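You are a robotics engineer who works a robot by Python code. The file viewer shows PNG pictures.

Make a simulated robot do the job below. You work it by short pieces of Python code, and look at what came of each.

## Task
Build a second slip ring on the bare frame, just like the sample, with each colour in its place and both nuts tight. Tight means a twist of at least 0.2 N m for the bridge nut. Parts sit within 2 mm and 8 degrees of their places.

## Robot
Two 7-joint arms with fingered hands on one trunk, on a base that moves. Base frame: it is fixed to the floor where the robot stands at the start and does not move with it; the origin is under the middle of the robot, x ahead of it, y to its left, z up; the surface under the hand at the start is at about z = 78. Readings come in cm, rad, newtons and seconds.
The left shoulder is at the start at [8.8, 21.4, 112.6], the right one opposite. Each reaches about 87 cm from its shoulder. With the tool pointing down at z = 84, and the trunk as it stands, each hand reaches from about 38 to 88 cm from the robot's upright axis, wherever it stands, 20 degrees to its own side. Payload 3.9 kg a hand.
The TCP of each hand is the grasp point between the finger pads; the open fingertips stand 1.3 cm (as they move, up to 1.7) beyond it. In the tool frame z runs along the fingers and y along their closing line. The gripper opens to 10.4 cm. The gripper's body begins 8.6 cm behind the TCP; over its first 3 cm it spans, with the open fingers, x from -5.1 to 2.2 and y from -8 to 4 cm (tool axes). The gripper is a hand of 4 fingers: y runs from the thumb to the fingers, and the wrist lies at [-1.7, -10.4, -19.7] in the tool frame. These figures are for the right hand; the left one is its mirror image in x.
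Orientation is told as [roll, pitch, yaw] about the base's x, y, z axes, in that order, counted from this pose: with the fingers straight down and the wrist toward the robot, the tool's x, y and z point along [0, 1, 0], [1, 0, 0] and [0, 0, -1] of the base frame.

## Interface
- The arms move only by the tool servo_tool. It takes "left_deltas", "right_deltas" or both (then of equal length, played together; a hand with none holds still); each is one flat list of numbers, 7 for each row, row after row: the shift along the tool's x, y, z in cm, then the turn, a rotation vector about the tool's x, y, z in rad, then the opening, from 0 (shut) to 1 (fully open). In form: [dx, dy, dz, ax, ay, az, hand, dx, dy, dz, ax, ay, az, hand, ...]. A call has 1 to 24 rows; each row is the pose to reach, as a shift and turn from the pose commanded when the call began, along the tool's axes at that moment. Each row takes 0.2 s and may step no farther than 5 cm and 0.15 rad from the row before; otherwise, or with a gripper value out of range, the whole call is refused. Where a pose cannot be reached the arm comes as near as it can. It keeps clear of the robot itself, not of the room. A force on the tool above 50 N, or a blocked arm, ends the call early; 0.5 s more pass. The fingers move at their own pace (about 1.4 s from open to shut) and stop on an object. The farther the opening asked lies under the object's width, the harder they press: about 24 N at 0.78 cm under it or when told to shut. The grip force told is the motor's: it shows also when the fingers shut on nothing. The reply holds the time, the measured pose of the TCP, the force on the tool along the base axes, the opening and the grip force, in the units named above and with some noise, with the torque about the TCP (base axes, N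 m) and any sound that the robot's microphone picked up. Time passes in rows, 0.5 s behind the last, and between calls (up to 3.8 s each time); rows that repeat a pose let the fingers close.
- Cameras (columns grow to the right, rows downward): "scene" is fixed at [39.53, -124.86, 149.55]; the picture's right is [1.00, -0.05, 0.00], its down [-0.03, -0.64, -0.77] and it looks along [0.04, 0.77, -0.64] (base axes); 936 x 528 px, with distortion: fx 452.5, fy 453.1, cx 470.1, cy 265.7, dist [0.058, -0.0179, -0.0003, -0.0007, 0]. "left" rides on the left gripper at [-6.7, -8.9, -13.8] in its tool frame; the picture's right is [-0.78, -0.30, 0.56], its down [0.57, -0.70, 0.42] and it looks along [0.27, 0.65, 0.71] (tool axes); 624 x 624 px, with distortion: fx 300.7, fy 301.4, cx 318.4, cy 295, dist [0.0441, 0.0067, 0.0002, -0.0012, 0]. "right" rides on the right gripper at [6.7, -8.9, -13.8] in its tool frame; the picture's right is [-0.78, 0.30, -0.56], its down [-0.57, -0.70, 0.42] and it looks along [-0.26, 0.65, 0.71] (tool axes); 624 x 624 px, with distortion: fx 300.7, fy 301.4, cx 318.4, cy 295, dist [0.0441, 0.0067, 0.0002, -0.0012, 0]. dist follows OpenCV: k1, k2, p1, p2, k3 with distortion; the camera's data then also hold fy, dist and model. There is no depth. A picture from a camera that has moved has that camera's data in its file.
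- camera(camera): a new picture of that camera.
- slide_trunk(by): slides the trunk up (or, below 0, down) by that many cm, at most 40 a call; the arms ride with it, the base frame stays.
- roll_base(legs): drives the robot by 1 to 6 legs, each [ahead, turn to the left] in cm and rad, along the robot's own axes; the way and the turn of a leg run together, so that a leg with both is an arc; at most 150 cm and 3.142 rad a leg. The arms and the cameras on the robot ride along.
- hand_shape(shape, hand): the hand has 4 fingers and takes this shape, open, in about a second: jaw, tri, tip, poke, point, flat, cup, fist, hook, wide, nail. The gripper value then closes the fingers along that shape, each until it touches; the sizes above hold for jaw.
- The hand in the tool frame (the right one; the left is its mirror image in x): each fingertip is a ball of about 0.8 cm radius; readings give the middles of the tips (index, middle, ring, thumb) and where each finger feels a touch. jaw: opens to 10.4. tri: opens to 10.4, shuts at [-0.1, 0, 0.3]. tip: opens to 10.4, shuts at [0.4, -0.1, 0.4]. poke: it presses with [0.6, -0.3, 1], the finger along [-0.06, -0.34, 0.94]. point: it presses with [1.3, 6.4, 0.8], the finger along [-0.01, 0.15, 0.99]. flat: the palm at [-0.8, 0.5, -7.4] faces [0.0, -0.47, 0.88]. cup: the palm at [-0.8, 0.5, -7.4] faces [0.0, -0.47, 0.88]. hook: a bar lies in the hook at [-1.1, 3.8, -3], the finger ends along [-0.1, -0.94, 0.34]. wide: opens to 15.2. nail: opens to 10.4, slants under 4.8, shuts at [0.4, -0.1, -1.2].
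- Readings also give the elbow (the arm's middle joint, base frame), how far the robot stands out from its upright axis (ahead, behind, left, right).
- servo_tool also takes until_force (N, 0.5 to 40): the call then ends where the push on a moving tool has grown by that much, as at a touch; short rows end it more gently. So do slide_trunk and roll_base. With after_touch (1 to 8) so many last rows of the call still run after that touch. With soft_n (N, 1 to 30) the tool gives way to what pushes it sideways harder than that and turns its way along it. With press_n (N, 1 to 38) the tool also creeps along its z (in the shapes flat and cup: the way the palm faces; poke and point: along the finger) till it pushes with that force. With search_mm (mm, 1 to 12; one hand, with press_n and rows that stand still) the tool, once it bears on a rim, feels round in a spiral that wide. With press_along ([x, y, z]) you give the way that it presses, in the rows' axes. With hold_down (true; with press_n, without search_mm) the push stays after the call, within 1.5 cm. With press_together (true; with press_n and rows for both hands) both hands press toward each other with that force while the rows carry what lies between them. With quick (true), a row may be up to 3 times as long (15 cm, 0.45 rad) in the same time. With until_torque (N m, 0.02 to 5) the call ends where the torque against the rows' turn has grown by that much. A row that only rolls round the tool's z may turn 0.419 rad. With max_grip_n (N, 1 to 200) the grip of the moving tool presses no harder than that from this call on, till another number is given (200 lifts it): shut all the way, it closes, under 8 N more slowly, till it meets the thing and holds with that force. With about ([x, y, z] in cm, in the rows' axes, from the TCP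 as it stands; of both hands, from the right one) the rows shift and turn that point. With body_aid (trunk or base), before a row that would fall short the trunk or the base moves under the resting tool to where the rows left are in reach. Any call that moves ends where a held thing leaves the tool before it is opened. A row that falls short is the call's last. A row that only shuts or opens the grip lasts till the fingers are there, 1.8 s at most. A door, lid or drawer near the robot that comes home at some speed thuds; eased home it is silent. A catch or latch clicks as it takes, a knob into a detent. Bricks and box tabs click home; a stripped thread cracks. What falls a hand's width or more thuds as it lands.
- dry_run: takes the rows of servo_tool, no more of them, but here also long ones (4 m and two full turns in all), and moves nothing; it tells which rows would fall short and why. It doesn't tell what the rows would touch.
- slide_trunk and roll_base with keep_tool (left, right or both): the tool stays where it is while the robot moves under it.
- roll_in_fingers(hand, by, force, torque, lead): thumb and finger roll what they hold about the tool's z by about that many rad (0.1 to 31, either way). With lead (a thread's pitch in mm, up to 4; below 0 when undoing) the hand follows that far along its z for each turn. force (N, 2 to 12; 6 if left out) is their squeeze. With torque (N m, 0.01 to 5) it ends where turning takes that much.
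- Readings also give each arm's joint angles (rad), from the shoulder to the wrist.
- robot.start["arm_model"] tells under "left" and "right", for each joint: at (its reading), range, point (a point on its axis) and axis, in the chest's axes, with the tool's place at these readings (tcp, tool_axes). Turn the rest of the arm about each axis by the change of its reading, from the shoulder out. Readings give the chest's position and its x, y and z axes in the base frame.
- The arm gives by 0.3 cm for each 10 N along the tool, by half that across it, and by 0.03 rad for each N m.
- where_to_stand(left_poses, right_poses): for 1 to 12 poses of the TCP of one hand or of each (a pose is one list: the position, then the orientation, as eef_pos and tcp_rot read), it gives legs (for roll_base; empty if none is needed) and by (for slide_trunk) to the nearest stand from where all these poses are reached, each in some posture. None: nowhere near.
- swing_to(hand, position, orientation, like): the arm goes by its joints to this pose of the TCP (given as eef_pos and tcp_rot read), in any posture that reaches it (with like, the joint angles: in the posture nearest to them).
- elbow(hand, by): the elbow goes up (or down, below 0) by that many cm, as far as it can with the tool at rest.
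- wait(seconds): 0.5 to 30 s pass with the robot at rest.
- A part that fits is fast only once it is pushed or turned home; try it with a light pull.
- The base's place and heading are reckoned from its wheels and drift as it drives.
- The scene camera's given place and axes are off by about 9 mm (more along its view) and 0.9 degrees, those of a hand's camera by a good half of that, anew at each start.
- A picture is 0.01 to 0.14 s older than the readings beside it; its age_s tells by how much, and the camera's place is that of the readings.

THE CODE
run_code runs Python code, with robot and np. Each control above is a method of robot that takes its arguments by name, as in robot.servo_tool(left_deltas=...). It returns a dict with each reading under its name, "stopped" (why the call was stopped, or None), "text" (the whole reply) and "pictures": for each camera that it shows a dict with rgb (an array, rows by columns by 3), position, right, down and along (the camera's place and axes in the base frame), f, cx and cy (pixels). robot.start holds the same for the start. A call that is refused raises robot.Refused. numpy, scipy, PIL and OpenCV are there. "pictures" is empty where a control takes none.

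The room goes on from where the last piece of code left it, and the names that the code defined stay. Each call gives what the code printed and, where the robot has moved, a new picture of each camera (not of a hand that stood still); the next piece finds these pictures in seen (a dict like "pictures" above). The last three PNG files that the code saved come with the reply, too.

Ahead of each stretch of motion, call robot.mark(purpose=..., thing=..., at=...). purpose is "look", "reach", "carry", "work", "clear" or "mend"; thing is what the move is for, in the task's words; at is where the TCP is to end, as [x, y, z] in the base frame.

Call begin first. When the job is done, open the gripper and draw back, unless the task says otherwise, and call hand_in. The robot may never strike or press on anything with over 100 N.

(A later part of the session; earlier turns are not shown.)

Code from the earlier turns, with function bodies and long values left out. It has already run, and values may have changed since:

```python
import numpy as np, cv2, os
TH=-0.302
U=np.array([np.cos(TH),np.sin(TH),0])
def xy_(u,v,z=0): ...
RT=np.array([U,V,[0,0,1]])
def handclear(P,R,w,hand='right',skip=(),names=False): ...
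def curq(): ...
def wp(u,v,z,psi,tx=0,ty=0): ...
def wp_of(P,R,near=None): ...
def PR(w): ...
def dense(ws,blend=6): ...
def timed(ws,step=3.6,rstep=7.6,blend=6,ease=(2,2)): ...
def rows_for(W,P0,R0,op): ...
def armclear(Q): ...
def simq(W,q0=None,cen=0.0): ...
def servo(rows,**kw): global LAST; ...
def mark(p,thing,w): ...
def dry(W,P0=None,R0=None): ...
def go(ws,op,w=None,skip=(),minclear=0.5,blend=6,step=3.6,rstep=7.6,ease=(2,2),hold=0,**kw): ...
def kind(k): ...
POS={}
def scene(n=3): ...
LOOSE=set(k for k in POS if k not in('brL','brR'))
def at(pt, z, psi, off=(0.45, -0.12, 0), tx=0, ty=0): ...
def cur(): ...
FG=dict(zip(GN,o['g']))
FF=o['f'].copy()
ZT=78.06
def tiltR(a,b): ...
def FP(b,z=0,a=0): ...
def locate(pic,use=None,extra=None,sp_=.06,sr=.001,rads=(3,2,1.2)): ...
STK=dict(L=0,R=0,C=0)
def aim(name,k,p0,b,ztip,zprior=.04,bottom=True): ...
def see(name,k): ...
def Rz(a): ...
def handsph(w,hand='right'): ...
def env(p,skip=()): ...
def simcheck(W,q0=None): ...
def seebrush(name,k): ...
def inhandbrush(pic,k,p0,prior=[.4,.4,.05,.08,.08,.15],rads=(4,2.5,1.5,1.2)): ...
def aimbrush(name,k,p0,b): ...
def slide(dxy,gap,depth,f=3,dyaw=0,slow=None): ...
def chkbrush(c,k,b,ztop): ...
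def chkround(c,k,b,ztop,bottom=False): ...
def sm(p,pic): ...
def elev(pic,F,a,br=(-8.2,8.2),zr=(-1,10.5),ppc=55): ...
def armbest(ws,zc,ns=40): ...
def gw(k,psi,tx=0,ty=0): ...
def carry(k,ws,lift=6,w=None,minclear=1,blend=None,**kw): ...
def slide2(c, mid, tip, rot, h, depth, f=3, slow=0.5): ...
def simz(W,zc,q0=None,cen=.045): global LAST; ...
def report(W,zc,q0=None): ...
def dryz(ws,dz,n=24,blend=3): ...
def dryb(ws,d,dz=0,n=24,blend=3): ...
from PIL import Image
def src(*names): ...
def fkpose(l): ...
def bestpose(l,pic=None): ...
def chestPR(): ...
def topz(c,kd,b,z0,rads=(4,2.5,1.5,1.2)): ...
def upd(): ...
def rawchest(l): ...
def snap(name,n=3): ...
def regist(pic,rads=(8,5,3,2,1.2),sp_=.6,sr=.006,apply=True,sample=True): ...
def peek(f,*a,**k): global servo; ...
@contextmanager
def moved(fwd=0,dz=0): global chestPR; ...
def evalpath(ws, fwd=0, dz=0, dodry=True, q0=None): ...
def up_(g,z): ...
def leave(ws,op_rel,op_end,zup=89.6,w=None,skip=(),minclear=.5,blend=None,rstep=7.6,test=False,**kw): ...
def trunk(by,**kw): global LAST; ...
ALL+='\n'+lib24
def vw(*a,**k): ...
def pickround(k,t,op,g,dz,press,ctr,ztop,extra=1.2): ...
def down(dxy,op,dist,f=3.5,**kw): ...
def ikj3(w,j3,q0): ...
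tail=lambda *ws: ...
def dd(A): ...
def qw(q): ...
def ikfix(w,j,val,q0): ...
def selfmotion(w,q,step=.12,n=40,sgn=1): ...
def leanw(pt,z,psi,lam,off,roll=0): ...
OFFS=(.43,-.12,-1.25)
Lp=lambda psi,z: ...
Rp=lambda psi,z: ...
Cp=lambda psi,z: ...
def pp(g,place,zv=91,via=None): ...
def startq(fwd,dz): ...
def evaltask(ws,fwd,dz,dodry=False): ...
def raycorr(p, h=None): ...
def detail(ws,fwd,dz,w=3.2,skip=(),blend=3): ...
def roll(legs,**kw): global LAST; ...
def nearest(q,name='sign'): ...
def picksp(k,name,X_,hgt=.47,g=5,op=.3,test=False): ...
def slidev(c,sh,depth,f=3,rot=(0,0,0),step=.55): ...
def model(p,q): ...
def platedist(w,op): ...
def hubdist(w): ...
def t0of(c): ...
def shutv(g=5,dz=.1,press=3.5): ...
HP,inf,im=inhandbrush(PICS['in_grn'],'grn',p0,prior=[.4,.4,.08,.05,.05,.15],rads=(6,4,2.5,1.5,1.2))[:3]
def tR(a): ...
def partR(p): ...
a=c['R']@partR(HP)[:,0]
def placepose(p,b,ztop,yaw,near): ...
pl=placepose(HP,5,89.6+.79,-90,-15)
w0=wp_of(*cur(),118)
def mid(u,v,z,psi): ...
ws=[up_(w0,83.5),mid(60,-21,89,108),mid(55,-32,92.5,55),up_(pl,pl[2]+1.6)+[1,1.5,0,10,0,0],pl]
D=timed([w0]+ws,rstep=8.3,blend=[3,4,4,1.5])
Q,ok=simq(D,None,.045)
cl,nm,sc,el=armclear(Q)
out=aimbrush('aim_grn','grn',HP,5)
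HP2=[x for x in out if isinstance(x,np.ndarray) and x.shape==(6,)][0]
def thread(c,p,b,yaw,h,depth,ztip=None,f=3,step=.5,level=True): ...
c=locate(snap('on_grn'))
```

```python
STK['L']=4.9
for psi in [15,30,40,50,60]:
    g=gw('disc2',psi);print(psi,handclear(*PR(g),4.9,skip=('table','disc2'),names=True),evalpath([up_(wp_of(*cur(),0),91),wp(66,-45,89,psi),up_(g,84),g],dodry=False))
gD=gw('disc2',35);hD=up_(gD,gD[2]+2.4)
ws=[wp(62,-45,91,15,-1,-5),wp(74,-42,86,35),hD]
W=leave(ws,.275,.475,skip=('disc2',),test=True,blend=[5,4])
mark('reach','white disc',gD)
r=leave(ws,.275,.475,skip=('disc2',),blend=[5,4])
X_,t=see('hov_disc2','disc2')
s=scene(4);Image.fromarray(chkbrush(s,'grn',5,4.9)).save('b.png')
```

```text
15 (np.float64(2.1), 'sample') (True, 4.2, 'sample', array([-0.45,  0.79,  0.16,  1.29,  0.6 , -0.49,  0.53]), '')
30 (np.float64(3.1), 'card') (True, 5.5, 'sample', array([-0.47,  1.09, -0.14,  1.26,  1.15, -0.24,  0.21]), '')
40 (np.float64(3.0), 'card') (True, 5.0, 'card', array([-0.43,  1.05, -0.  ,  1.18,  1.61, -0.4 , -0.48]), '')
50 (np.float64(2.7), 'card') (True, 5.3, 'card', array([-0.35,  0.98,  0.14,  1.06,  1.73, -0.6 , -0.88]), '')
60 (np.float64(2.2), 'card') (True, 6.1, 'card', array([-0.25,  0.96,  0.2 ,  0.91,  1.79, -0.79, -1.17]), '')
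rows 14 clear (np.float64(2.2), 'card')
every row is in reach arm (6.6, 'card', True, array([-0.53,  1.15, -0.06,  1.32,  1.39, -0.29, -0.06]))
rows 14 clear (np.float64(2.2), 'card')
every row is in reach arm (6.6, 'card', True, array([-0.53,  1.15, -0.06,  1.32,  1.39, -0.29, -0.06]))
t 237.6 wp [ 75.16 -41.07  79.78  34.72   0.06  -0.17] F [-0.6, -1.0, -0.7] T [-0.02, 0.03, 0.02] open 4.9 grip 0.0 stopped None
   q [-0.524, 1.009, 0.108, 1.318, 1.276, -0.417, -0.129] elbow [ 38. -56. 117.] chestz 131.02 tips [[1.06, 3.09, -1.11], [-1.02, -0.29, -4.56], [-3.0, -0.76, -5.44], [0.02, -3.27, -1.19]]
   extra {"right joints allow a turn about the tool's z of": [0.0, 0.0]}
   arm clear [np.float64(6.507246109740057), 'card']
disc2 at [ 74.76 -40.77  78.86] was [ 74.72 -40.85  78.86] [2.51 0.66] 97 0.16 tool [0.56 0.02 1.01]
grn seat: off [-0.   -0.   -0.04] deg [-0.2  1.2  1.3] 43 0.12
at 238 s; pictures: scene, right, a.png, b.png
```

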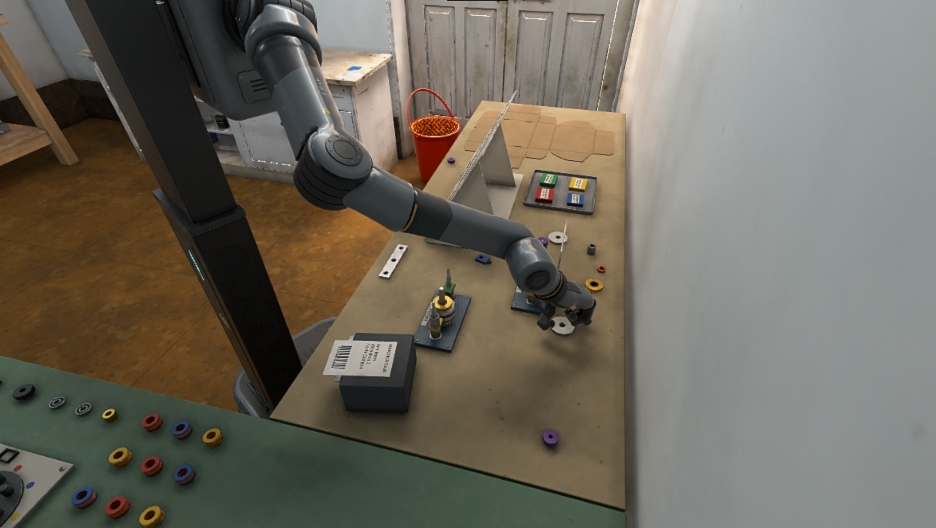

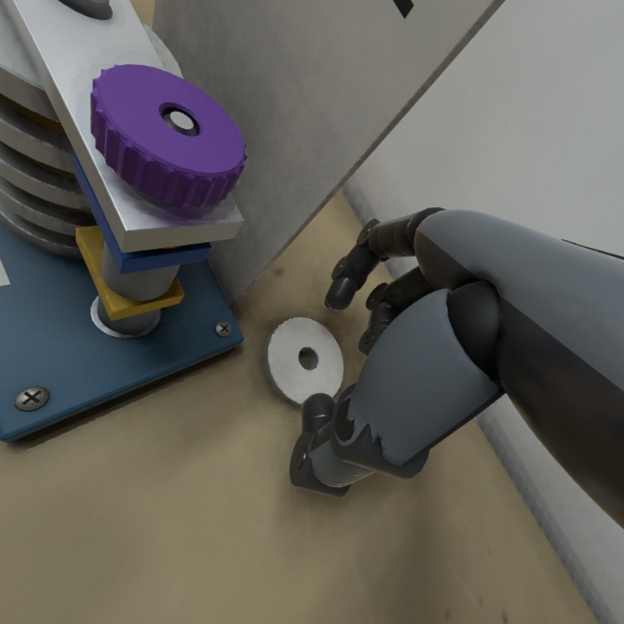

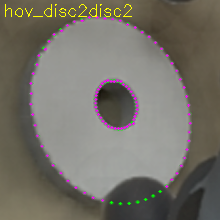

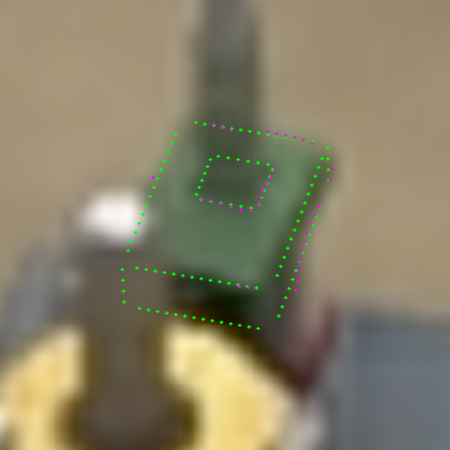

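```python
pl=at(FP(0),88.9+.8,48,(.48,-.05,-1.1))
W=timed([wp_of(*cur()),gD,up_(gD,85),wp(60,-45,90.7,44),pl,up_(pl,84.3)],blend=3,ease=(0,0));print(dry(W),simcheck(W))
assert dry(W).startswith('every')
print([handclear(*PR(up_(pl,z)),4.9,names=True) for z in (86,85,84.5,84)])
HP=pickround('disc2',t,.475,4,.15,4,(.48,.05),-1.1,1.17)
pl=at(FP(0),88.9+.8+.1,48,tuple(HP[:3]))
mark('carry','white disc',up_(pl,84.5))
r=carry('disc2',[wp(60,-45,90.9,44),pl],lift=7)
sh,HP,c=aim('aim_D4','disc',HP,0,FG['hz'])
_=chkbrush(c,'grn',5,4.9)
```

```text
every row is in reach (7.1, 'card', True, array([-1.08,  0.24,  0.53,  2.13,  1.12, -0.75, -0.63]))
[(np.float64(0.8), 'frame'), (np.float64(0.2), 'frame'), (np.float64(0.2), 'frame'), (np.float64(0.2), 'frame')]
t 239.7 wp [ 75.06 -41.07  77.77  34.72  -0.06  -0.17] F [1.2, 0.0, 1.7] T [0.01, -0.04, -0.03] open 4.97 grip 0.0 stopped stopped in row 7 (right hand): the force on the tool changed by as much as was asked; the commanded pose now lies on the row's line, as far along as the tool got
   q [-0.463, 0.979, 0.072, 1.244, 1.306, -0.401, -0.197] elbow [ 38. -55. 116.] chestz 131.02 tips [[1.06, 3.09, -1.11], [-1.02, -0.29, -4.56], [-3.0, -0.76, -5.44], [0.02, -3.27, -1.19]]
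   extra {'right_touch': [[1.37, 2.64, -0.3], None, None, None], "right joints allow a turn about the tool's z of": [0.0, 0.0], 'stopped in row 7 (right hand)': "the force on the tool changed by as much as was asked; the commanded pose now lies on the row's line, as far along as the tool got"}
t 240.8 wp [ 75.08 -41.12  77.54  34.84  -0.06  -0.23] F [1.2, 0.6, 2.7] T [0.03, -0.06, 0.0] open 4.54 grip 3.9 stopped None
   q [-0.461, 0.976, 0.07, 1.239, 1.309, -0.398, -0.204] elbow [ 38. -55. 116.] chestz 131.02 tips [[0.92, 3.03, -1.21], [-1.14, -0.31, -5.06], [-3.01, -0.72, -5.97], [0.09, -3.13, -1.3]]
   extra {'left_mean force': [0.07, 0.04, -0.11], 'right_mean force': [0.21, 0.03, 3.16], 'right_touch': [[1.11, 2.44, -0.91], None, None, [0.19, -2.49, -1.19]], "right joints allow a turn about the tool's z of": [0.0, 0.0]}
held [ 0.44  0.16 -1.1 ] [-0.8  0.7] 104 0.19
rows 12 clear (np.float64(0.7), 'card') every row is in reach arm (5.7, 'card', True, array([-1.12,  0.21,  0.61,  2.24,  1.14, -0.84, -0.59]))
Traceback (most recent call last):
  File "code143", line 8, in <module>
    r=carry('disc2',[wp(60,-45,90.9,44),pl],lift=7)
  File "code71", line 7, in carry
    r=go([up]+list(ws),0,w=w,blend=bl,ease=(3,2),skip=['table'],minclear=min(minclear,hc0-.05),**kw)
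AssertionError
at 241 s; pictures: scene, right, b.png
```

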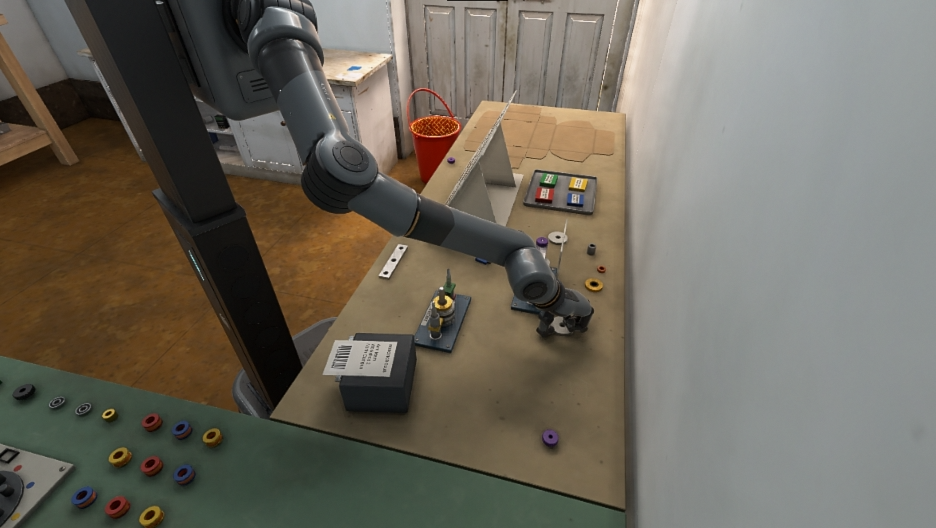

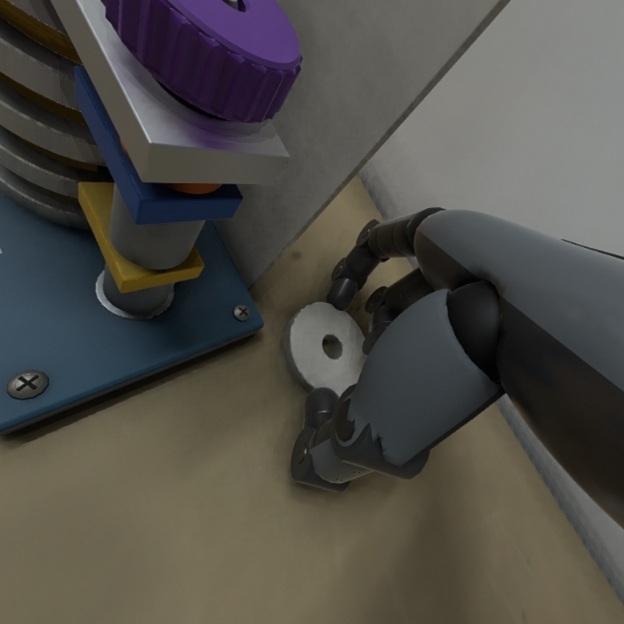

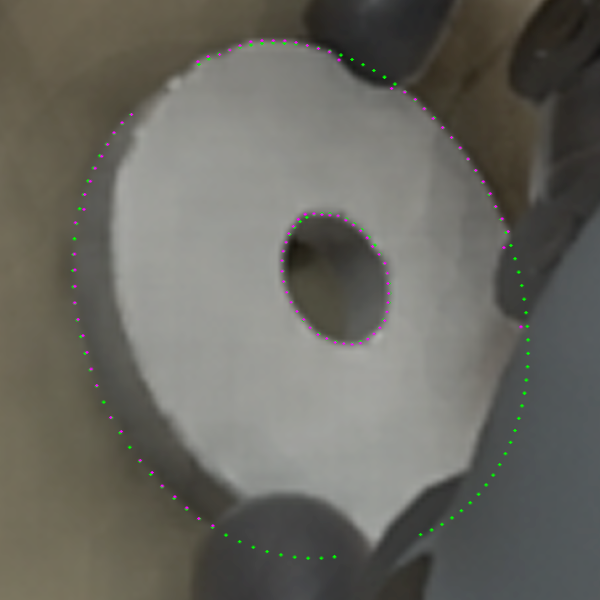

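```python
w0=wp_of(*cur(),35)
r=go([up_(w0,81.5),wp(72,-45,87,37),wp(59,-46,90.9,45),pl],0,blend=[2.5,4,4],skip=('table',),ease=(3,2),minclear=1)
sh,HP,c=aim('aim_D4','disc',HP,0,FG['hz'])
_=chkbrush(c,'grn',5,4.9)
```

```text
rows 12 clear (np.float64(1.7), 'frame') every row is in reach arm (5.7, 'card', True, array([-1.12,  0.21,  0.61,  2.24,  1.14, -0.84, -0.59]))
t 243.7 wp [ 50.14 -45.55  88.48  47.78   0.46   0.  ] F [0.5, -0.3, -0.4] T [-0.01, -0.01, -0.02] open 4.44 grip 4.2 stopped None
   q [-1.117, 0.197, 0.616, 2.25, 1.127, -0.855, -0.586] elbow [ 11. -60. 118.] chestz 131.1 tips [[1.03, 2.86, -1.13], [-1.12, -0.34, -5.31], [-3.0, -0.56, -5.99], [-0.06, -3.14, -1.28]]
   extra {'right_touch': [[0.84, 2.42, -1.25], None, None, [0.14, -2.52, -1.07]], "right joints allow a turn about the tool's z of": [0.524, -3.665]}
   arm clear [np.float64(16.0627765762835), 'frame']
locate aim_D4 [-0.05 -0.06 -0.08] [ 0.0003  0.0002 -0.0001] 140 0.26
part [ 0.48  0.07 -1.09] [1.1 3. ] 106 0.25 under [ 0.52  0.05 -0.29] tip [0.43 0.23 0.88] shift [-0.09  0.18  1.18] touch [[0.84, 2.42, -1.25], None, None, [0.14, -2.52, -1.07]]
grn seat: off [-0.04  0.05 -0.01] deg [ 2.   0.9 -3.7] 88 0.21
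at 244 s; pictures: scene, right, a.png
```

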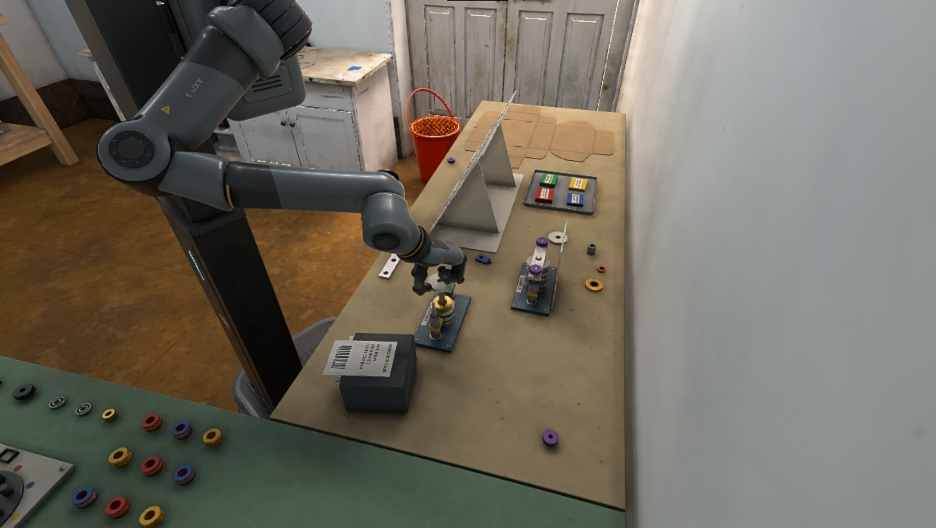

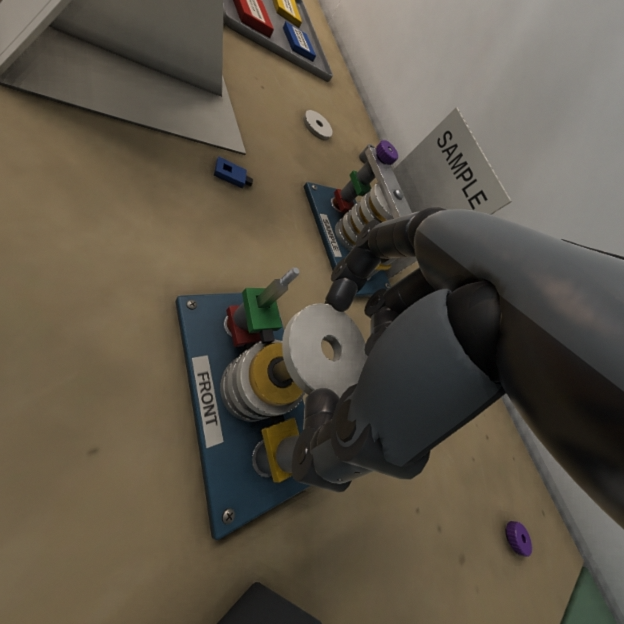

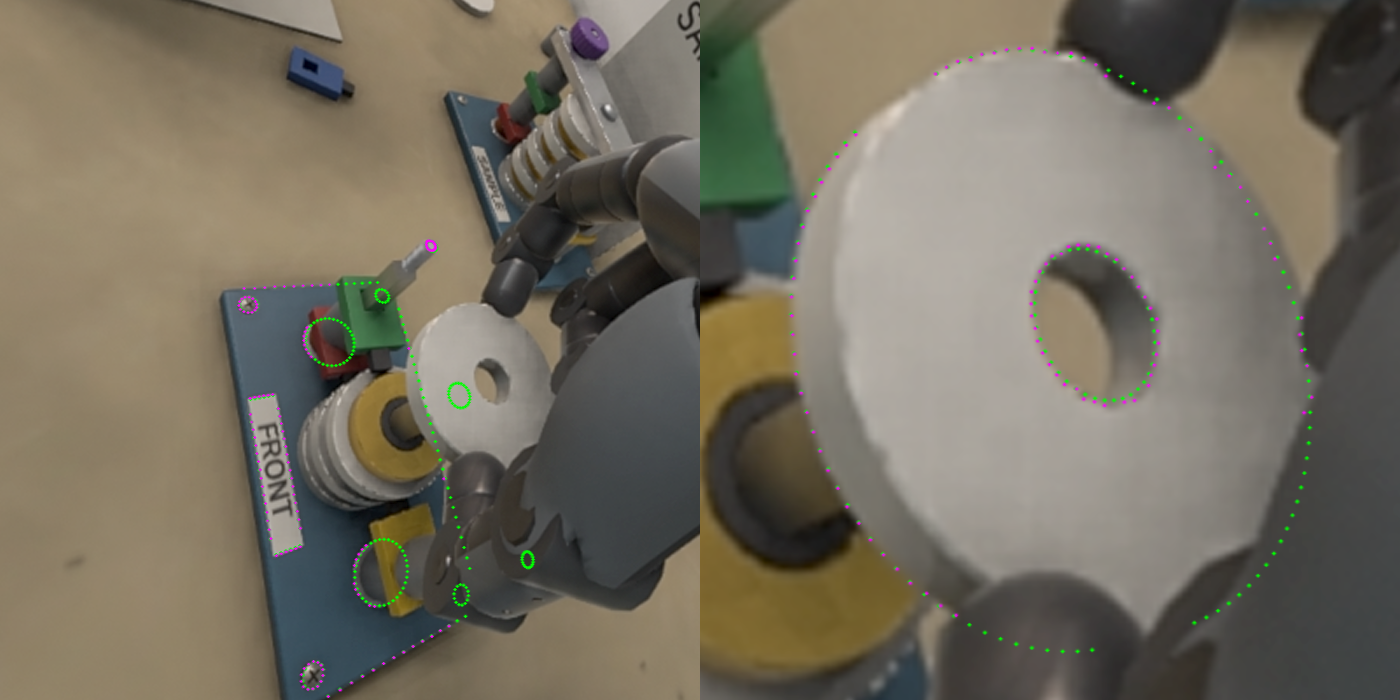

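```python
r=slidev(c,sh,3.6,step=.6)
print(curq())
```

```text
gap 1.18 lat [-0.09  0.17 -0.  ]
t 245.6 wp [ 50.34 -45.58  84.99  47.78   0.46   0.  ] F [0.1, 0.2, 0.2] T [-0.03, 0.07, 0.01] open 4.44 grip 4.2 stopped None
   q [-1.063, 0.199, 0.567, 2.155, 1.103, -0.808, -0.63] elbow [ 12. -59. 116.] chestz 131.11 tips [[1.03, 2.86, -1.13], [-1.12, -0.34, -5.31], [-3.0, -0.56, -5.99], [-0.06, -3.14, -1.28]]
   extra {'right_touch': [[0.9, 2.36, -1.22], None, None, [0.07, -2.57, -1.16]], "right joints allow a turn about the tool's z of": [0.524, -4.189]}
[-1.063  0.199  0.567  2.155  1.103 -0.808 -0.63 ]
at 246 s; pictures: scene, right
```

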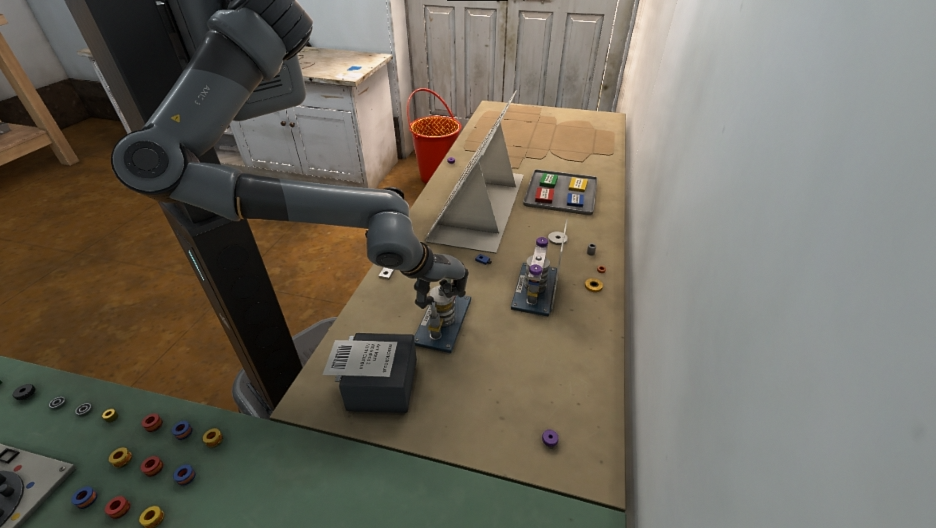

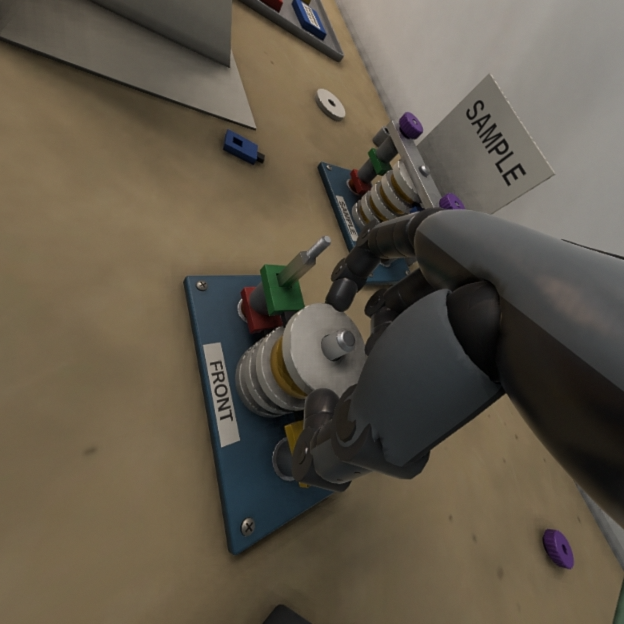

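```python
STK['C']=5.7
OFFR=(.48,.05,-1.2)
def gpose(k,psi,lam):
    kd=kind(k);return leanw(POS[k],ZT+(1.95 if kd=='sp' else .8),psi,lam,OFFR if kd in('ring','disc') else OFFS)
OPN=dict(ring=4.6,disc=4.9,sp=3.1,orr=3.1,nut=3.6)
for k in ['ring2','sp2','disc1','or1']:
    print(k,kind(k))
    for lam in [-15,0,15]:
        o=[]
        for psi in range(-100,150,15):
            g=gpose(k,psi,lam);hc=handclear(*PR(g),OPN.get(kind(k),3.1),skip=(k,'table')+(('ring2',) if k!='ring2' else ()),names=True)
            if hc[0]>.6: o.append((psi,float(hc[0]),hc[1][:2]))
        print('  ',lam,o)
```

```text
ring2 ring
   -15 [(-55, 2.8, 'wa'), (-40, 1.7, 'ca'), (110, 1.5, 'wa')]
   0 [(-70, 1.6, 'ca')]
   15 []
sp2 sp
   -15 [(-70, 1.7, 'or'), (-55, 2.1, 'or'), (-40, 2.1, 'di'), (-25, 1.9, 'di'), (-10, 2.1, 'di'), (5, 2.8, 'di'), (20, 3.8, 'di'), (35, 2.9, 'ca')]
   0 [(-85, 1.5, 'wa'), (-70, 1.6, 'or'), (-55, 2.0, 'or'), (-40, 2.2, 'di'), (-25, 2.1, 'di'), (-10, 2.4, 'di'), (5, 2.9, 'or'), (20, 1.8, 'ca'), (65, 1.1, 'ca'), (80, 1.9, 'ca')]
   15 [(-100, 2.2, 'or'), (-85, 1.6, 'or'), (-70, 1.5, 'or'), (-55, 1.8, 'or'), (-40, 1.8, 'or'), (-25, 1.3, 'or'), (-10, 1.2, 'or'), (50, 2.1, 'wa'), (65, 1.9, 'wa')]
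disc1 disc
   -15 [(-100, 4.9, 'wa'), (-85, 5.0, 'sp'), (-70, 3.7, 'sp'), (-55, 2.4, 'sp'), (-40, 1.6, 'sp'), (-25, 1.9, 'sp'), (-10, 3.0, 'sp'), (5, 3.3, 'st'), (20, 3.4, 'st'), (35, 2.3, 'st'), (50, 2.1, 'st'), (65, 2.8, 'st'), (80, 2.1, 'ca')]
   0 [(-100, 5.9, 'sa'), (-85, 5.8, 'sp'), (-70, 4.3, 'sp'), (-55, 2.8, 'sp'), (-40, 1.7, 'sp'), (-25, 1.6, 'sp'), (-10, 2.4, 'sp'), (5, 3.3, 'sp'), (20, 2.7, 'sp'), (35, 2.7, 'sp'), (50, 3.3, 'sp'), (65, 1.3, 'ca'), (110, 2.6, 'ca'), (125, 2.1, 'ca'), (140, 1.6, 'ca')]
   15 [(-100, 5.8, 'sa'), (-85, 5.7, 'sa'), (-70, 4.7, 'sp'), (-55, 3.2, 'sp'), (-40, 1.9, 'sp'), (-25, 1.3, 'sp'), (-10, 1.8, 'sp'), (5, 3.1, 'sp'), (20, 2.3, 'sp'), (35, 1.6, 'ca'), (80, 1.1, 'ca'), (95, 3.9, 'ca'), (110, 3.8, 'wa'), (125, 2.5, 'wa'), (140, 1.9, 'wa')]
or1 orr
   -15 [(-40, 0.8, 'wa')]
   0 [(-40, 1.1, 'wa')]
   15 [(-55, 0.8, 'sp')]
at 246 s; pictures: none, as the robot has not moved
```

```python
lib25='''
def handclearB(W,op,skip=()):
    s=handsph(op,'right');pts=[]
    for w in W: P,R=PR(w);pts.append((P+s[:,:3]@R.T)@RT.T)
    o=env(np.array(pts),skip);ks=list(o);M=np.array([(o[k]-s[:,3]).min(1) for k in ks]);return M.min(0),[ks[i] for i in M.argmin(0)]
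def scorepath(ws,q0,op,skip,blend=4,rstep=8.2,extra=()):
    D=timed(ws,rstep=rstep,blend=blend,ease=(0,0));A=np.vstack([D]+[[e] for e in extra]) if len(extra) else D
    Q,ok=simq(A,q0,.045);cl,nm,sc,el=armclear(Q);Dd=np.vstack([dense(ws,blend)[::3],A[-1:]]);hc,hn=handclearB(Dd,op,skip)
    return dict(n=len(D),ok=bool(ok.all()),nok=int((~ok).sum()),arm=round(float(cl.min()),1),an=nm[cl.argmin()],hand=round(float(hc.min()),1),hn=hn[hc.argmin()],q=Q[-1].round(2),j4=(round(Q[:,3].min(),2),round(Q[:,3].max(),2)),soft=float(np.mean(np.minimum(cl,4))+np.mean(np.minimum(hc,3))),self=float(np.min(sc)))
def optpath(head,vias,tail,q0,op,skip,iters=60,sig=(2.5,2.5,2.5,10,0,0),extra=(),seed=0,blend=4,armcap=3.,handcap=2.):
    rg=np.random.default_rng(seed);f=lambda s:min(s['arm'],armcap)+1.5*min(s['hand'],handcap)-2*s['nok']-.12*s['n']+.3*s['soft']-5*max(0,.5-s['j4'][0])
    V=np.array(vias,float);b=scorepath(head+list(V)+tail,q0,op,skip,blend,extra=extra)
    for i in range(iters):
        V2=V+rg.normal(size=V.shape)*np.array(sig)*(1-.7*i/iters)*(rg.random((len(V),1))<.7);s=scorepath(head+list(V2)+tail,q0,op,skip,blend,extra=extra)
        if f(s)>f(b): V,b=V2,s
    return [v.round(1) for v in V],b
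'''
exec(lib25);ALL+='\n'+lib25
import time
w0=wp_of(*cur(),48);top=up_(w0,90.6)
for dz in [-6,-9]:
    q=curq()
    for z in np.linspace(0,dz,5)[1:]:
        with moved(0,z): q=simq([top],q,.045)[0][-1]
    for psi,lam in [(-70,0),(-55,-15),(-62,-8)]:
        g=gpose('ring2',psi,lam);t1=time.time()
        with moved(0,dz):
            V,b=optpath([top],[wp(66,-45,93,0),g+[0,-12,10,10,0,0]],[up_(g,g[2]+6),up_(g,g[2]+2.4)],q,4.6,('ring2','table'),iters=25,extra=[g])
        print(dz,psi,lam,V,b,round(time.time()-t1))
```

```text
-6 -70 0 [array([ 67.4, -44.7,  96.2,  -1.1,   0. ,   0. ]), array([ 83.6, -36. ,  85.9, -72.7,   0. ,   0. ])] {'n': 18, 'ok': True, 'nok': 0, 'arm': 0.4, 'an': 'sign', 'hand': -0.7, 'hn': 'card', 'q': array([ 0.53,  0.57,  0.27,  0.55, -0.26, -1.43,  1.89]), 'j4': (np.float64(0.55), np.float64(2.4)), 'soft': 5.346737627867599, 'self': 5.238594415371583} 4
Traceback (most recent call last):
  File "code147", line 26, in <module>
    g=gpose('ring2',psi,lam);t1=time.time()
  File "code146", line 4, in gpose
    kd=kind(k);return leanw(POS[k],ZT+(1.95 if kd=='sp' else .8),psi,lam,OFFR if kd in('ring','disc') else OFFS)
                      ~~~~~^^^^^^^^^^^^^^^^^^^^^^^^^^^^^^^^^^^^^^^^^^^^^^^^^^^^^^^^^^^^^^^^^^^^^^^^^^^^^^^^^^^^^
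  File "code117", line 5, in leanw
    _,R0=PR(wp(0,0,0,psi));R=R0@Rot.from_rotvec(np.radians(lam)*CL).as_matrix()@Rot.from_rotvec(np.radians(roll)*np.cross(CL,[0,0,1])).as_matrix()
         ~~^^^^^^^^^^^^^^^
  File "code5", line 5, in xy_
    def xy_(u,v,z=0): return u*U+v*V+np.array([0,0,z])
                                 ~^~
TypeError: can't multiply sequence by non-int of type 'numpy.float64'
at 246 s; pictures: none, as the robot has not moved
```

```python
V=np.array([-np.sin(TH),np.cos(TH),0.]);print(U,V,RT,wp_of(*cur()).round(2))
for dz in [-6,-9]:
    q=curq()
    for z in np.linspace(0,dz,5)[1:]:
        with moved(0,z): q=simq([top],q,.045)[0][-1]
    for psi,lam in [(-70,0),(-55,-15),(-62,-8)]:
        g=gpose('ring2',psi,lam);t1=time.time()
        with moved(0,dz):
            vs,b=optpath([top],[wp(70,-50,91,-15),g+[1,-14,6,0,0,0]],[up_(g,g[2]+4.5)+[0,-1,0,0,0,0],up_(g,g[2]+2.4)],q,4.6,('ring2','table'),iters=50,extra=[g])
        print(dz,psi,lam,vs,b,round(time.time()-t1))
```

```text
[ 0.95474354 -0.29743029  0.        ] [0.29743029 0.95474354 0.        ] [[ 0.95474354 -0.29743029  0.        ]
 [ 0.29743029  0.95474354  0.        ]
 [ 0.          0.          1.        ]] [ 50.32 -45.67  85.18  47.79   0.4   -0.02]
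-6 -70 0 [array([ 74.5, -48. ,  97.3, -17.4,   0. ,   0. ]), array([ 83.2, -37.8,  85.4, -62.5,   0. ,   0. ])] {'n': 17, 'ok': True, 'nok': 0, 'arm': 0.8, 'an': 'sign', 'hand': 1.3, 'hn': 'card', 'q': array([ 0.52,  0.58,  0.22,  0.56, -0.21, -1.44,  1.9 ]), 'j4': (np.float64(0.56), np.float64(2.39)), 'soft': 5.58215156352925, 'self': 5.313274314069005} 10
-6 -55 -15 [array([ 72.9, -50.1,  93.3, -19.1,   0. ,   0. ]), array([ 80.7, -41.2,  85. , -52.6,  -3.6, -14.6])] {'n': 17, 'ok': True, 'nok': 0, 'arm': -1.1, 'an': 'sign', 'hand': 2.1, 'hn': 'card', 'q': array([ 0.71,  0.68, -0.48,  0.23,  0.32, -1.34,  1.68]), 'j4': (np.float64(0.23), np.float64(2.38)), 'soft': 5.461113000230393, 'self': 5.113961991556899} 10
-6 -62 -8 [array([ 75. , -50.3,  97.2, -18.5,   0. ,   0. ]), array([ 80.7, -39.1,  87.1, -50.5,  -1.9,  -7.8])] {'n': 17, 'ok': True, 'nok': 0, 'arm': -0.2, 'an': 'sign', 'hand': 2.1, 'hn': 'card', 'q': array([ 0.61,  0.62,  0.09,  0.4 , -0.15, -1.4 ,  1.75]), 'j4': (np.float64(0.4), np.float64(2.38)), 'soft': 5.974428241240743, 'self': 5.281561854213763} 10
-9 -70 0 [array([ 73.5, -46.5,  95.6, -20.3,   0. ,   0. ]), array([ 83.3, -36.5,  87. , -62.9,   0. ,   0. ])] {'n': 17, 'ok': True, 'nok': 0, 'arm': 2.5, 'an': 'sign', 'hand': 1.3, 'hn': 'card', 'q': array([ 0.45,  0.61,  0.19,  0.74, -0.15, -1.56,  1.88]), 'j4': (np.float64(0.74), np.float64(2.44)), 'soft': 5.927623482645291, 'self': 5.3275152246802655} 11
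-9 -55 -15 [array([ 72.6, -46.4,  96.6, -25.8,   0. ,   0. ]), array([ 80.3, -42.6,  88.5, -50.3,  -3.6, -14.6])] {'n': 18, 'ok': True, 'nok': 0, 'arm': 1.2, 'an': 'sign', 'hand': 2.4, 'hn': 'wall', 'q': array([ 0.56,  0.66, -0.02,  0.54, -0.06, -1.52,  1.6 ]), 'j4': (np.float64(0.54), np.float64(2.45)), 'soft': 6.236388890422306, 'self': 5.147898057893478} 11
-9 -62 -8 [array([ 74.8, -48. ,  97.4, -15.4,   0. ,   0. ]), array([ 79.7, -40.8,  90.1, -52.7,  -1.9,  -7.8])] {'n': 17, 'ok': True, 'nok': 0, 'arm': 2.6, 'an': 'sign', 'hand': 2.0, 'hn': 'card', 'q': array([ 0.49,  0.67,  0.02,  0.66, -0.02, -1.56,  1.75]), 'j4': (np.float64(0.66), np.float64(2.43)), 'soft': 6.533131551016401, 'self': 5.5495451381799406} 10
at 246 s; pictures: none, as the robot has not moved
```

```python
dz=-9
q=curq()
for z in np.linspace(0,dz,5)[1:]:
    with moved(0,z): q=simq([top],q,.045)[0][-1]
qtop=q.copy();L0_=LOOSE.copy();LOOSE.discard('ring2')
with moved(0,dz):
    for k,psi,lam,v0 in [('sp2',80,0,[wp(62,-32,96,65),wp(76,-16,97,80)]),('sp2',20,-15,[wp(64,-34,98,35),wp(78,-16,98,20,-3.6,-14.6)]),('sp2',60,15,[wp(62,-32,96,55),wp(76,-15,97,60,3.6,14.6)]),('sp2',0,0,[wp(64,-34,98,25),wp(78,-16,98,0)]),
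                         ('disc1',110,0,[wp(57,-30,92,80),wp(65,-14,88,105)]),('disc1',100,15,[wp(57,-30,92,80),wp(65,-14,88,100,3.6,14.6)]),('disc1',50,0,[wp(58,-30,92,50),wp(66,-16,90,50)]),
                         ('or1',-42,0,[wp(74,-48,97,-15),wp(82,-36,90,-50)]),('or1',-55,12,[wp(74,-48,97,-15),wp(82,-36,90,-55,3,12)])]:
        g=gpose(k,psi,lam)
        vs,b=optpath([top],v0,[up_(g,g[2]+5.5),up_(g,g[2]+2.6)],qtop,OPN[kind(k)],(k,'table'),iters=40,extra=[g]);b.pop('soft');b.pop('self')
        print(k,psi,lam,[v[:4].tolist() for v in vs],b)
LOOSE.add('ring2')
```

```text
sp2 80 0 [[65.4, -27.9, 100.7, 57.3], [76.7, -14.9, 95.1, 76.8]] {'n': 16, 'ok': True, 'nok': 0, 'arm': 3.3, 'an': 'card', 'hand': 1.9, 'hn': 'card', 'q': array([ 0.43,  0.9 , -0.01,  0.77,  1.38, -1.05, -1.02]), 'j4': (np.float64(0.77), np.float64(2.47))}
sp2 20 -15 [[70.5, -25.7, 99.2, 30.9], [81.9, -19.5, 94.9, 43.2]] {'n': 16, 'ok': True, 'nok': 0, 'arm': 3.2, 'an': 'sign', 'hand': 2.9, 'hn': 'card', 'q': array([ 0.18,  0.72, -0.11,  1.23,  0.07, -1.  ,  0.75]), 'j4': (np.float64(1.23), np.float64(2.47))}
sp2 60 15 [[64.3, -25.6, 99.2, 43.1], [71.9, -17.0, 94.5, 57.1]] {'n': 15, 'ok': True, 'nok': 0, 'arm': 3.3, 'an': 'wall', 'hand': 1.9, 'hn': 'wall', 'q': array([ 0.54,  0.87,  0.06,  0.58,  1.31, -1.09, -0.71]), 'j4': (np.float64(0.58), np.float64(2.48))}
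sp2 0 0 [[67.9, -32.2, 100.4, 27.3], [79.5, -19.7, 95.5, 10.6]] {'n': 16, 'ok': True, 'nok': 0, 'arm': 3.4, 'an': 'sign', 'hand': 2.8, 'hn': 'or1', 'q': array([ 0.2 ,  0.75, -0.11,  1.22,  0.2 , -1.08,  1.11]), 'j4': (np.float64(1.22), np.float64(2.47))}
disc1 110 0 [[55.6, -28.6, 91.5, 80.8], [65.0, -14.0, 88.0, 105.0]] {'n': 13, 'ok': True, 'nok': 0, 'arm': 2.5, 'an': 'card', 'hand': 2.4, 'hn': 'sample', 'q': array([ 0.38,  0.83, -0.02,  0.95,  1.42, -1.29, -1.33]), 'j4': (np.float64(0.95), np.float64(2.46))}
disc1 100 15 [[57.0, -30.0, 92.0, 80.0], [65.0, -14.0, 88.0, 100.0]] {'n': 13, 'ok': True, 'nok': 0, 'arm': 1.6, 'an': 'sign', 'hand': 2.5, 'hn': 'sample', 'q': array([ 0.71,  0.8 , -0.15,  0.43,  1.43, -1.39, -1.27]), 'j4': (np.float64(0.43), np.float64(2.45))}
disc1 50 0 [[62.4, -21.1, 91.5, 55.4], [75.5, -14.4, 88.5, 83.0]] {'n': 16, 'ok': True, 'nok': 0, 'arm': 2.2, 'an': 'sign', 'hand': 2.3, 'hn': 'card', 'q': array([ 0.02,  0.64,  0.08,  1.5 ,  0.6 , -0.93,  0.07]), 'j4': (np.float64(1.48), np.float64(2.47))}
or1 -42 0 [[77.4, -44.6, 101.4, -20.3], [79.6, -35.1, 93.1, -52.6]] {'n': 18, 'ok': True, 'nok': 0, 'arm': 3.4, 'an': 'sign', 'hand': 1.2, 'hn': 'wall', 'q': array([ 0.39,  0.72, -0.13,  0.87,  0.09, -1.35,  1.66]), 'j4': (np.float64(0.87), np.float64(2.44))}
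or1 -55 12 [[77.4, -47.0, 101.6, -24.0], [81.6, -35.0, 89.2, -62.3]] {'n': 19, 'ok': True, 'nok': 0, 'arm': 3.3, 'an': 'sign', 'hand': 0.7, 'hn': 'sp2', 'q': array([ 0.34,  0.63,  0.03,  0.94, -0.02, -1.34,  1.9 ]), 'j4': (np.float64(0.94), np.float64(2.44))}
at 246 s; pictures: none, as the robot has not moved
```

```python
gR=gpose('ring2',-62,-8);v2=gR.copy();v2[:4]=[80.2,-41.5,97.5,-55]
ws=[wp(70,-49,96,-5),v2]
W=leave(ws,.48,.44,rstep=8.2,test=True,skip=('ring2',))
q=simq(W,None,.045)[0][-1]
with moved(0,-9):
    v3=up_(v2,88.5);print([x[0] for x in armclear(q)[:2]],min(handclear(*PR(up_(v2,z)),4.6,names=True) for z in np.arange(88.5,98)))
    b=scorepath([v3,up_(gR,gR[2]+4.5)+[0,-1,0,0,0,0],up_(gR,gR[2]+2.4)],q,4.6,('ring2','table'),extra=[gR]);print(b)
assert b['arm']>1.8 and b['ok'] and b['j4'][0]>.5
mark('reach','brass ring',gR)
r=leave(ws,.48,.44,rstep=8.2,skip=('ring2',))
with moved(0,-9):
    b=scorepath([v3,up_(gR,gR[2]+4.5)+[0,-1,0,0,0,0],up_(gR,gR[2]+2.4)],curq(),4.6,('ring2','table'),extra=[gR]);print(b)
s=scene(4);Image.fromarray(vw(s,xy_(*FP(0,4)),20,700)).save('a.png')
```

```text
rows 18 clear (np.float64(2.6), 'frame')
every row is in reach arm (9.3, 'wall', True, array([ 0.14,  0.66,  0.56,  1.24, -0.22, -1.68,  1.24]))
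[np.float64(4.2979009484407875), 'card'] (np.float64(2.9), 'wall')
{'n': 5, 'ok': True, 'nok': 0, 'arm': 0.3, 'an': 'sign', 'hand': 2.1, 'hn': 'card', 'q': array([ 0.55,  0.57,  0.29,  0.59, -0.32, -1.51,  1.66]), 'j4': (np.float64(0.59), np.float64(1.18)), 'soft': 4.5923963325085495, 'self': 11.954284366560952}
Traceback (most recent call last):
  File "code150", line 8, in <module>
    assert b['arm']>1.8 and b['ok'] and b['j4'][0]>.5
           ^^^^^^^^^^^^^^^^^^^^^^^^^^^^^^^^^^^^^^^^^^
AssertionError
at 246 s; pictures: scene
```

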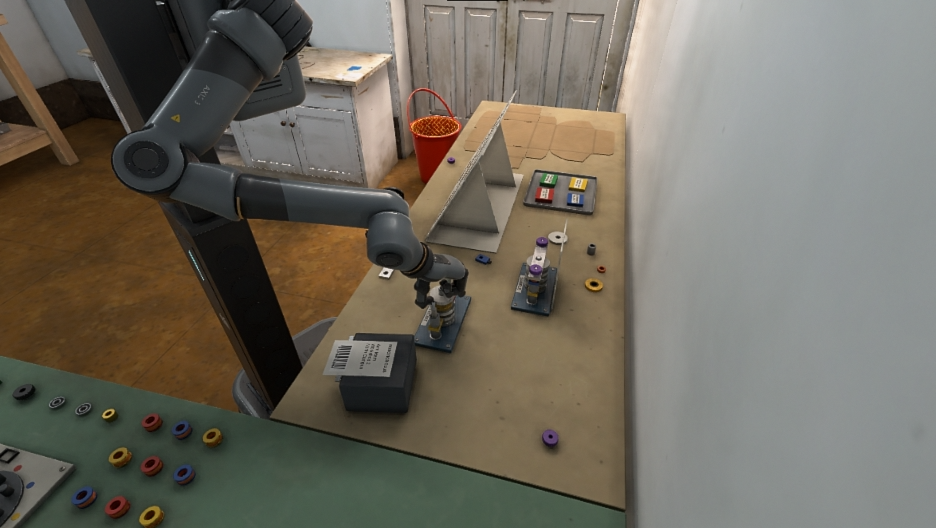

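```python
res=[]
w0=wp_of(*cur(),48)
for v1 in [wp(70,-49,96,-5),wp(75,-48,99,20),wp(78,-46,100,35),wp(62,-49,95,-30),wp(74,-46,104,-15),wp(76,-52,98,10)]:
  for p2 in [[80.2,-41.5,97.5,-55],[80,-40,101,-50],[80,-36,104,-58]]:
    v2=gR.copy();v2[:4]=p2
    W=timed([w0,top,v1,v2],rstep=8.2,blend=[1,6]);q=simq(np.vstack([w0,W]),None,.045)[0][-1]
    with moved(0,-9):
        v3=up_(v2,v2[2]-9);b=scorepath([v3,up_(gR,gR[2]+4.5)+[0,-1,0,0,0,0],up_(gR,gR[2]+2.4)],q,4.6,('ring2','table'),extra=[gR])
    print(v1[:4],p2,len(W),q.round(2),b['arm'],b['hand'],b['hn'],b['q'])
```

```text
[ 70. -49.  96.  -5.] [80.2, -41.5, 97.5, -55] 17 [ 0.14  0.66  0.56  1.24 -0.22 -1.68  1.24] 0.3 2.1 card [ 0.55  0.57  0.29  0.59 -0.32 -1.51  1.66]
[ 70. -49.  96.  -5.] [80, -40, 101, -50] 16 [ 0.11  0.69  0.54  1.35 -0.17 -1.74  1.17] 0.6 2.1 card [ 0.54  0.59  0.26  0.6  -0.28 -1.52  1.67]
[ 70. -49.  96.  -5.] [80, -36, 104, -58] 17 [ 0.26  0.73  0.47  1.27 -0.22 -1.89  1.28] 0.7 2.3 card [ 0.54  0.59  0.24  0.6  -0.26 -1.52  1.68]
[ 75. -48.  99.  20.] [80.2, -41.5, 97.5, -55] 20 [ 0.07  0.74  0.47  1.27 -0.08 -1.7   1.32] 1.5 2.1 card [ 0.52  0.62  0.15  0.62 -0.17 -1.54  1.7 ]
[ 75. -48.  99.  20.] [80, -40, 101, -50] 19 [ 0.03  0.79  0.45  1.38 -0.01 -1.76  1.27] 1.9 2.1 card [ 0.51  0.64  0.1   0.64 -0.12 -1.54  1.72]
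[ 75. -48.  99.  20.] [80, -36, 104, -58] 20 [ 0.19  0.83  0.36  1.31 -0.02 -1.91  1.39] 2.2 2.3 card [ 0.5   0.65  0.06  0.65 -0.07 -1.55  1.73]
[ 78. -46. 100.  35.] [80.2, -41.5, 97.5, -55] 22 [ 0.03  0.78  0.42  1.28 -0.01 -1.71  1.37] 2.0 2.1 card [ 0.51  0.64  0.08  0.64 -0.09 -1.55  1.72]
[ 78. -46. 100.  35.] [80, -40, 101, -50] 22 [-0.    0.83  0.4   1.39  0.06 -1.76  1.32] 2.4 2.1 card [ 0.5   0.66  0.03  0.65 -0.04 -1.55  1.74]
[ 78. -46. 100.  35.] [80, -36, 104, -58] 23 [ 0.15  0.89  0.31  1.33  0.07 -1.92  1.45] 2.8 2.3 card [ 0.49  0.68 -0.02  0.67  0.02 -1.56  1.76]
[ 62. -49.  95. -30.] [80.2, -41.5, 97.5, -55] 18 [ 0.2   0.6   0.65  1.22 -0.34 -1.65  1.17] -0.6 2.1 card [ 0.57  0.54  0.41  0.57 -0.44 -1.49  1.64]
[ 62. -49.  95. -30.] [80, -40, 101, -50] 19 [ 0.19  0.62  0.63  1.33 -0.31 -1.71  1.08] -0.5 2.1 card [ 0.57  0.55  0.39  0.57 -0.42 -1.49  1.64]
[ 62. -49.  95. -30.] [80, -36, 104, -58] 19 [ 0.34  0.64  0.58  1.25 -0.38 -1.85  1.19] -0.5 2.3 card [ 0.57  0.55  0.39  0.57 -0.42 -1.49  1.64]
[ 74. -46. 104. -15.] [80.2, -41.5, 97.5, -55] 17 [ 0.06  0.75  0.46  1.27 -0.07 -1.7   1.33] 1.6 2.1 card [ 0.52  0.62  0.14  0.63 -0.16 -1.54  1.71]
[ 74. -46. 104. -15.] [80, -40, 101, -50] 16 [ 0.04  0.78  0.45  1.38 -0.02 -1.76  1.27] 1.8 2.1 card [ 0.51  0.63  0.11  0.63 -0.12 -1.54  1.71]
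[ 74. -46. 104. -15.] [80, -36, 104, -58] 17 [ 0.19  0.82  0.37  1.3  -0.04 -1.91  1.38] 2.0 2.3 card [ 0.5   0.65  0.08  0.64 -0.09 -1.55  1.72]
[ 76. -52.  98.  10.] [80.2, -41.5, 97.5, -55] 19 [ 0.08  0.73  0.48  1.26 -0.1  -1.7   1.31] 1.3 2.1 card [ 0.52  0.61  0.17  0.62 -0.19 -1.53  1.7 ]
[ 76. -52.  98.  10.] [80, -40, 101, -50] 18 [ 0.05  0.77  0.46  1.38 -0.03 -1.76  1.26] 1.7 2.1 card [ 0.51  0.63  0.12  0.63 -0.14 -1.54  1.71]
[ 76. -52.  98.  10.] [80, -36, 104, -58] 19 [ 0.2   0.82  0.37  1.3  -0.05 -1.91  1.38] 2.0 2.3 card [ 0.51  0.64  0.09  0.64 -0.1  -1.55  1.72]
at 246 s; pictures: none, as the robot has not moved
```

```python
v2=gR.copy();v2[:4]=[80,-37.5,102.5,-56]
ws=[wp(77.5,-46,100,33),v2]
W=leave(ws,.48,.44,rstep=8.3,test=True,skip=('ring2',))
mark('reach','brass ring',gR)
r=leave(ws,.48,.44,rstep=8.3,skip=('ring2',))
v3=up_(wp_of(*cur(),-56),wp_of(*cur())[2]-9)
tailR=[up_(gR,gR[2]+4.5)+[0,-1,0,0,0,0],up_(gR,gR[2]+2.4)]
with moved(0,-9):
    b=scorepath([v3]+tailR,curq(),4.6,('ring2','table'),extra=[gR]);print(b,[x[0] for x in armclear(curq())[:2]])
s=scene(4);Image.fromarray(vw(s,xy_(*FP(0,4)),20,700)).save('a.png')
```

```text
rows 23 clear (np.float64(2.6), 'frame')
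every row is in reach arm (9.4, 'wall', True, array([ 0.11,  0.85,  0.35,  1.34,  0.05, -1.86,  1.41]))
rows 23 clear (np.float64(2.6), 'frame')
every row is in reach arm (9.4, 'wall', True, array([ 0.11,  0.85,  0.35,  1.34,  0.05, -1.86,  1.41]))
t 251.0 wp [ 79.9  -37.31 102.46 -55.58  -1.95  -7.39] F [-0.5, -0.2, 0.5] T [-0.03, 0.0, 0.01] open 4.62 grip 0.1 stopped None
   q [0.14, 0.789, 0.414, 1.34, -0.061, -1.859, 1.34] elbow [ 44. -41. 112.] chestz 131.15 tips [[0.97, 3.01, -1.23], [-1.14, -0.28, -4.59], [-3.0, -0.73, -5.37], [0.11, -3.17, -1.31]]
   extra {"right joints allow a turn about the tool's z of": [0.873, -2.618]}
   arm clear [np.float64(9.77062850897562), 'wall']
{'n': 5, 'ok': True, 'nok': 0, 'arm': 1.8, 'an': 'sign', 'hand': 2.2, 'hn': 'card', 'q': array([ 0.51,  0.63,  0.11,  0.63, -0.12, -1.54,  1.71]), 'j4': (np.float64(0.63), np.float64(1.26)), 'soft': 6.033820552166169, 'self': 12.385049622654822} [np.float64(8.789553604445464), 'frame']
at 251 s; pictures: scene, right, a.png
```

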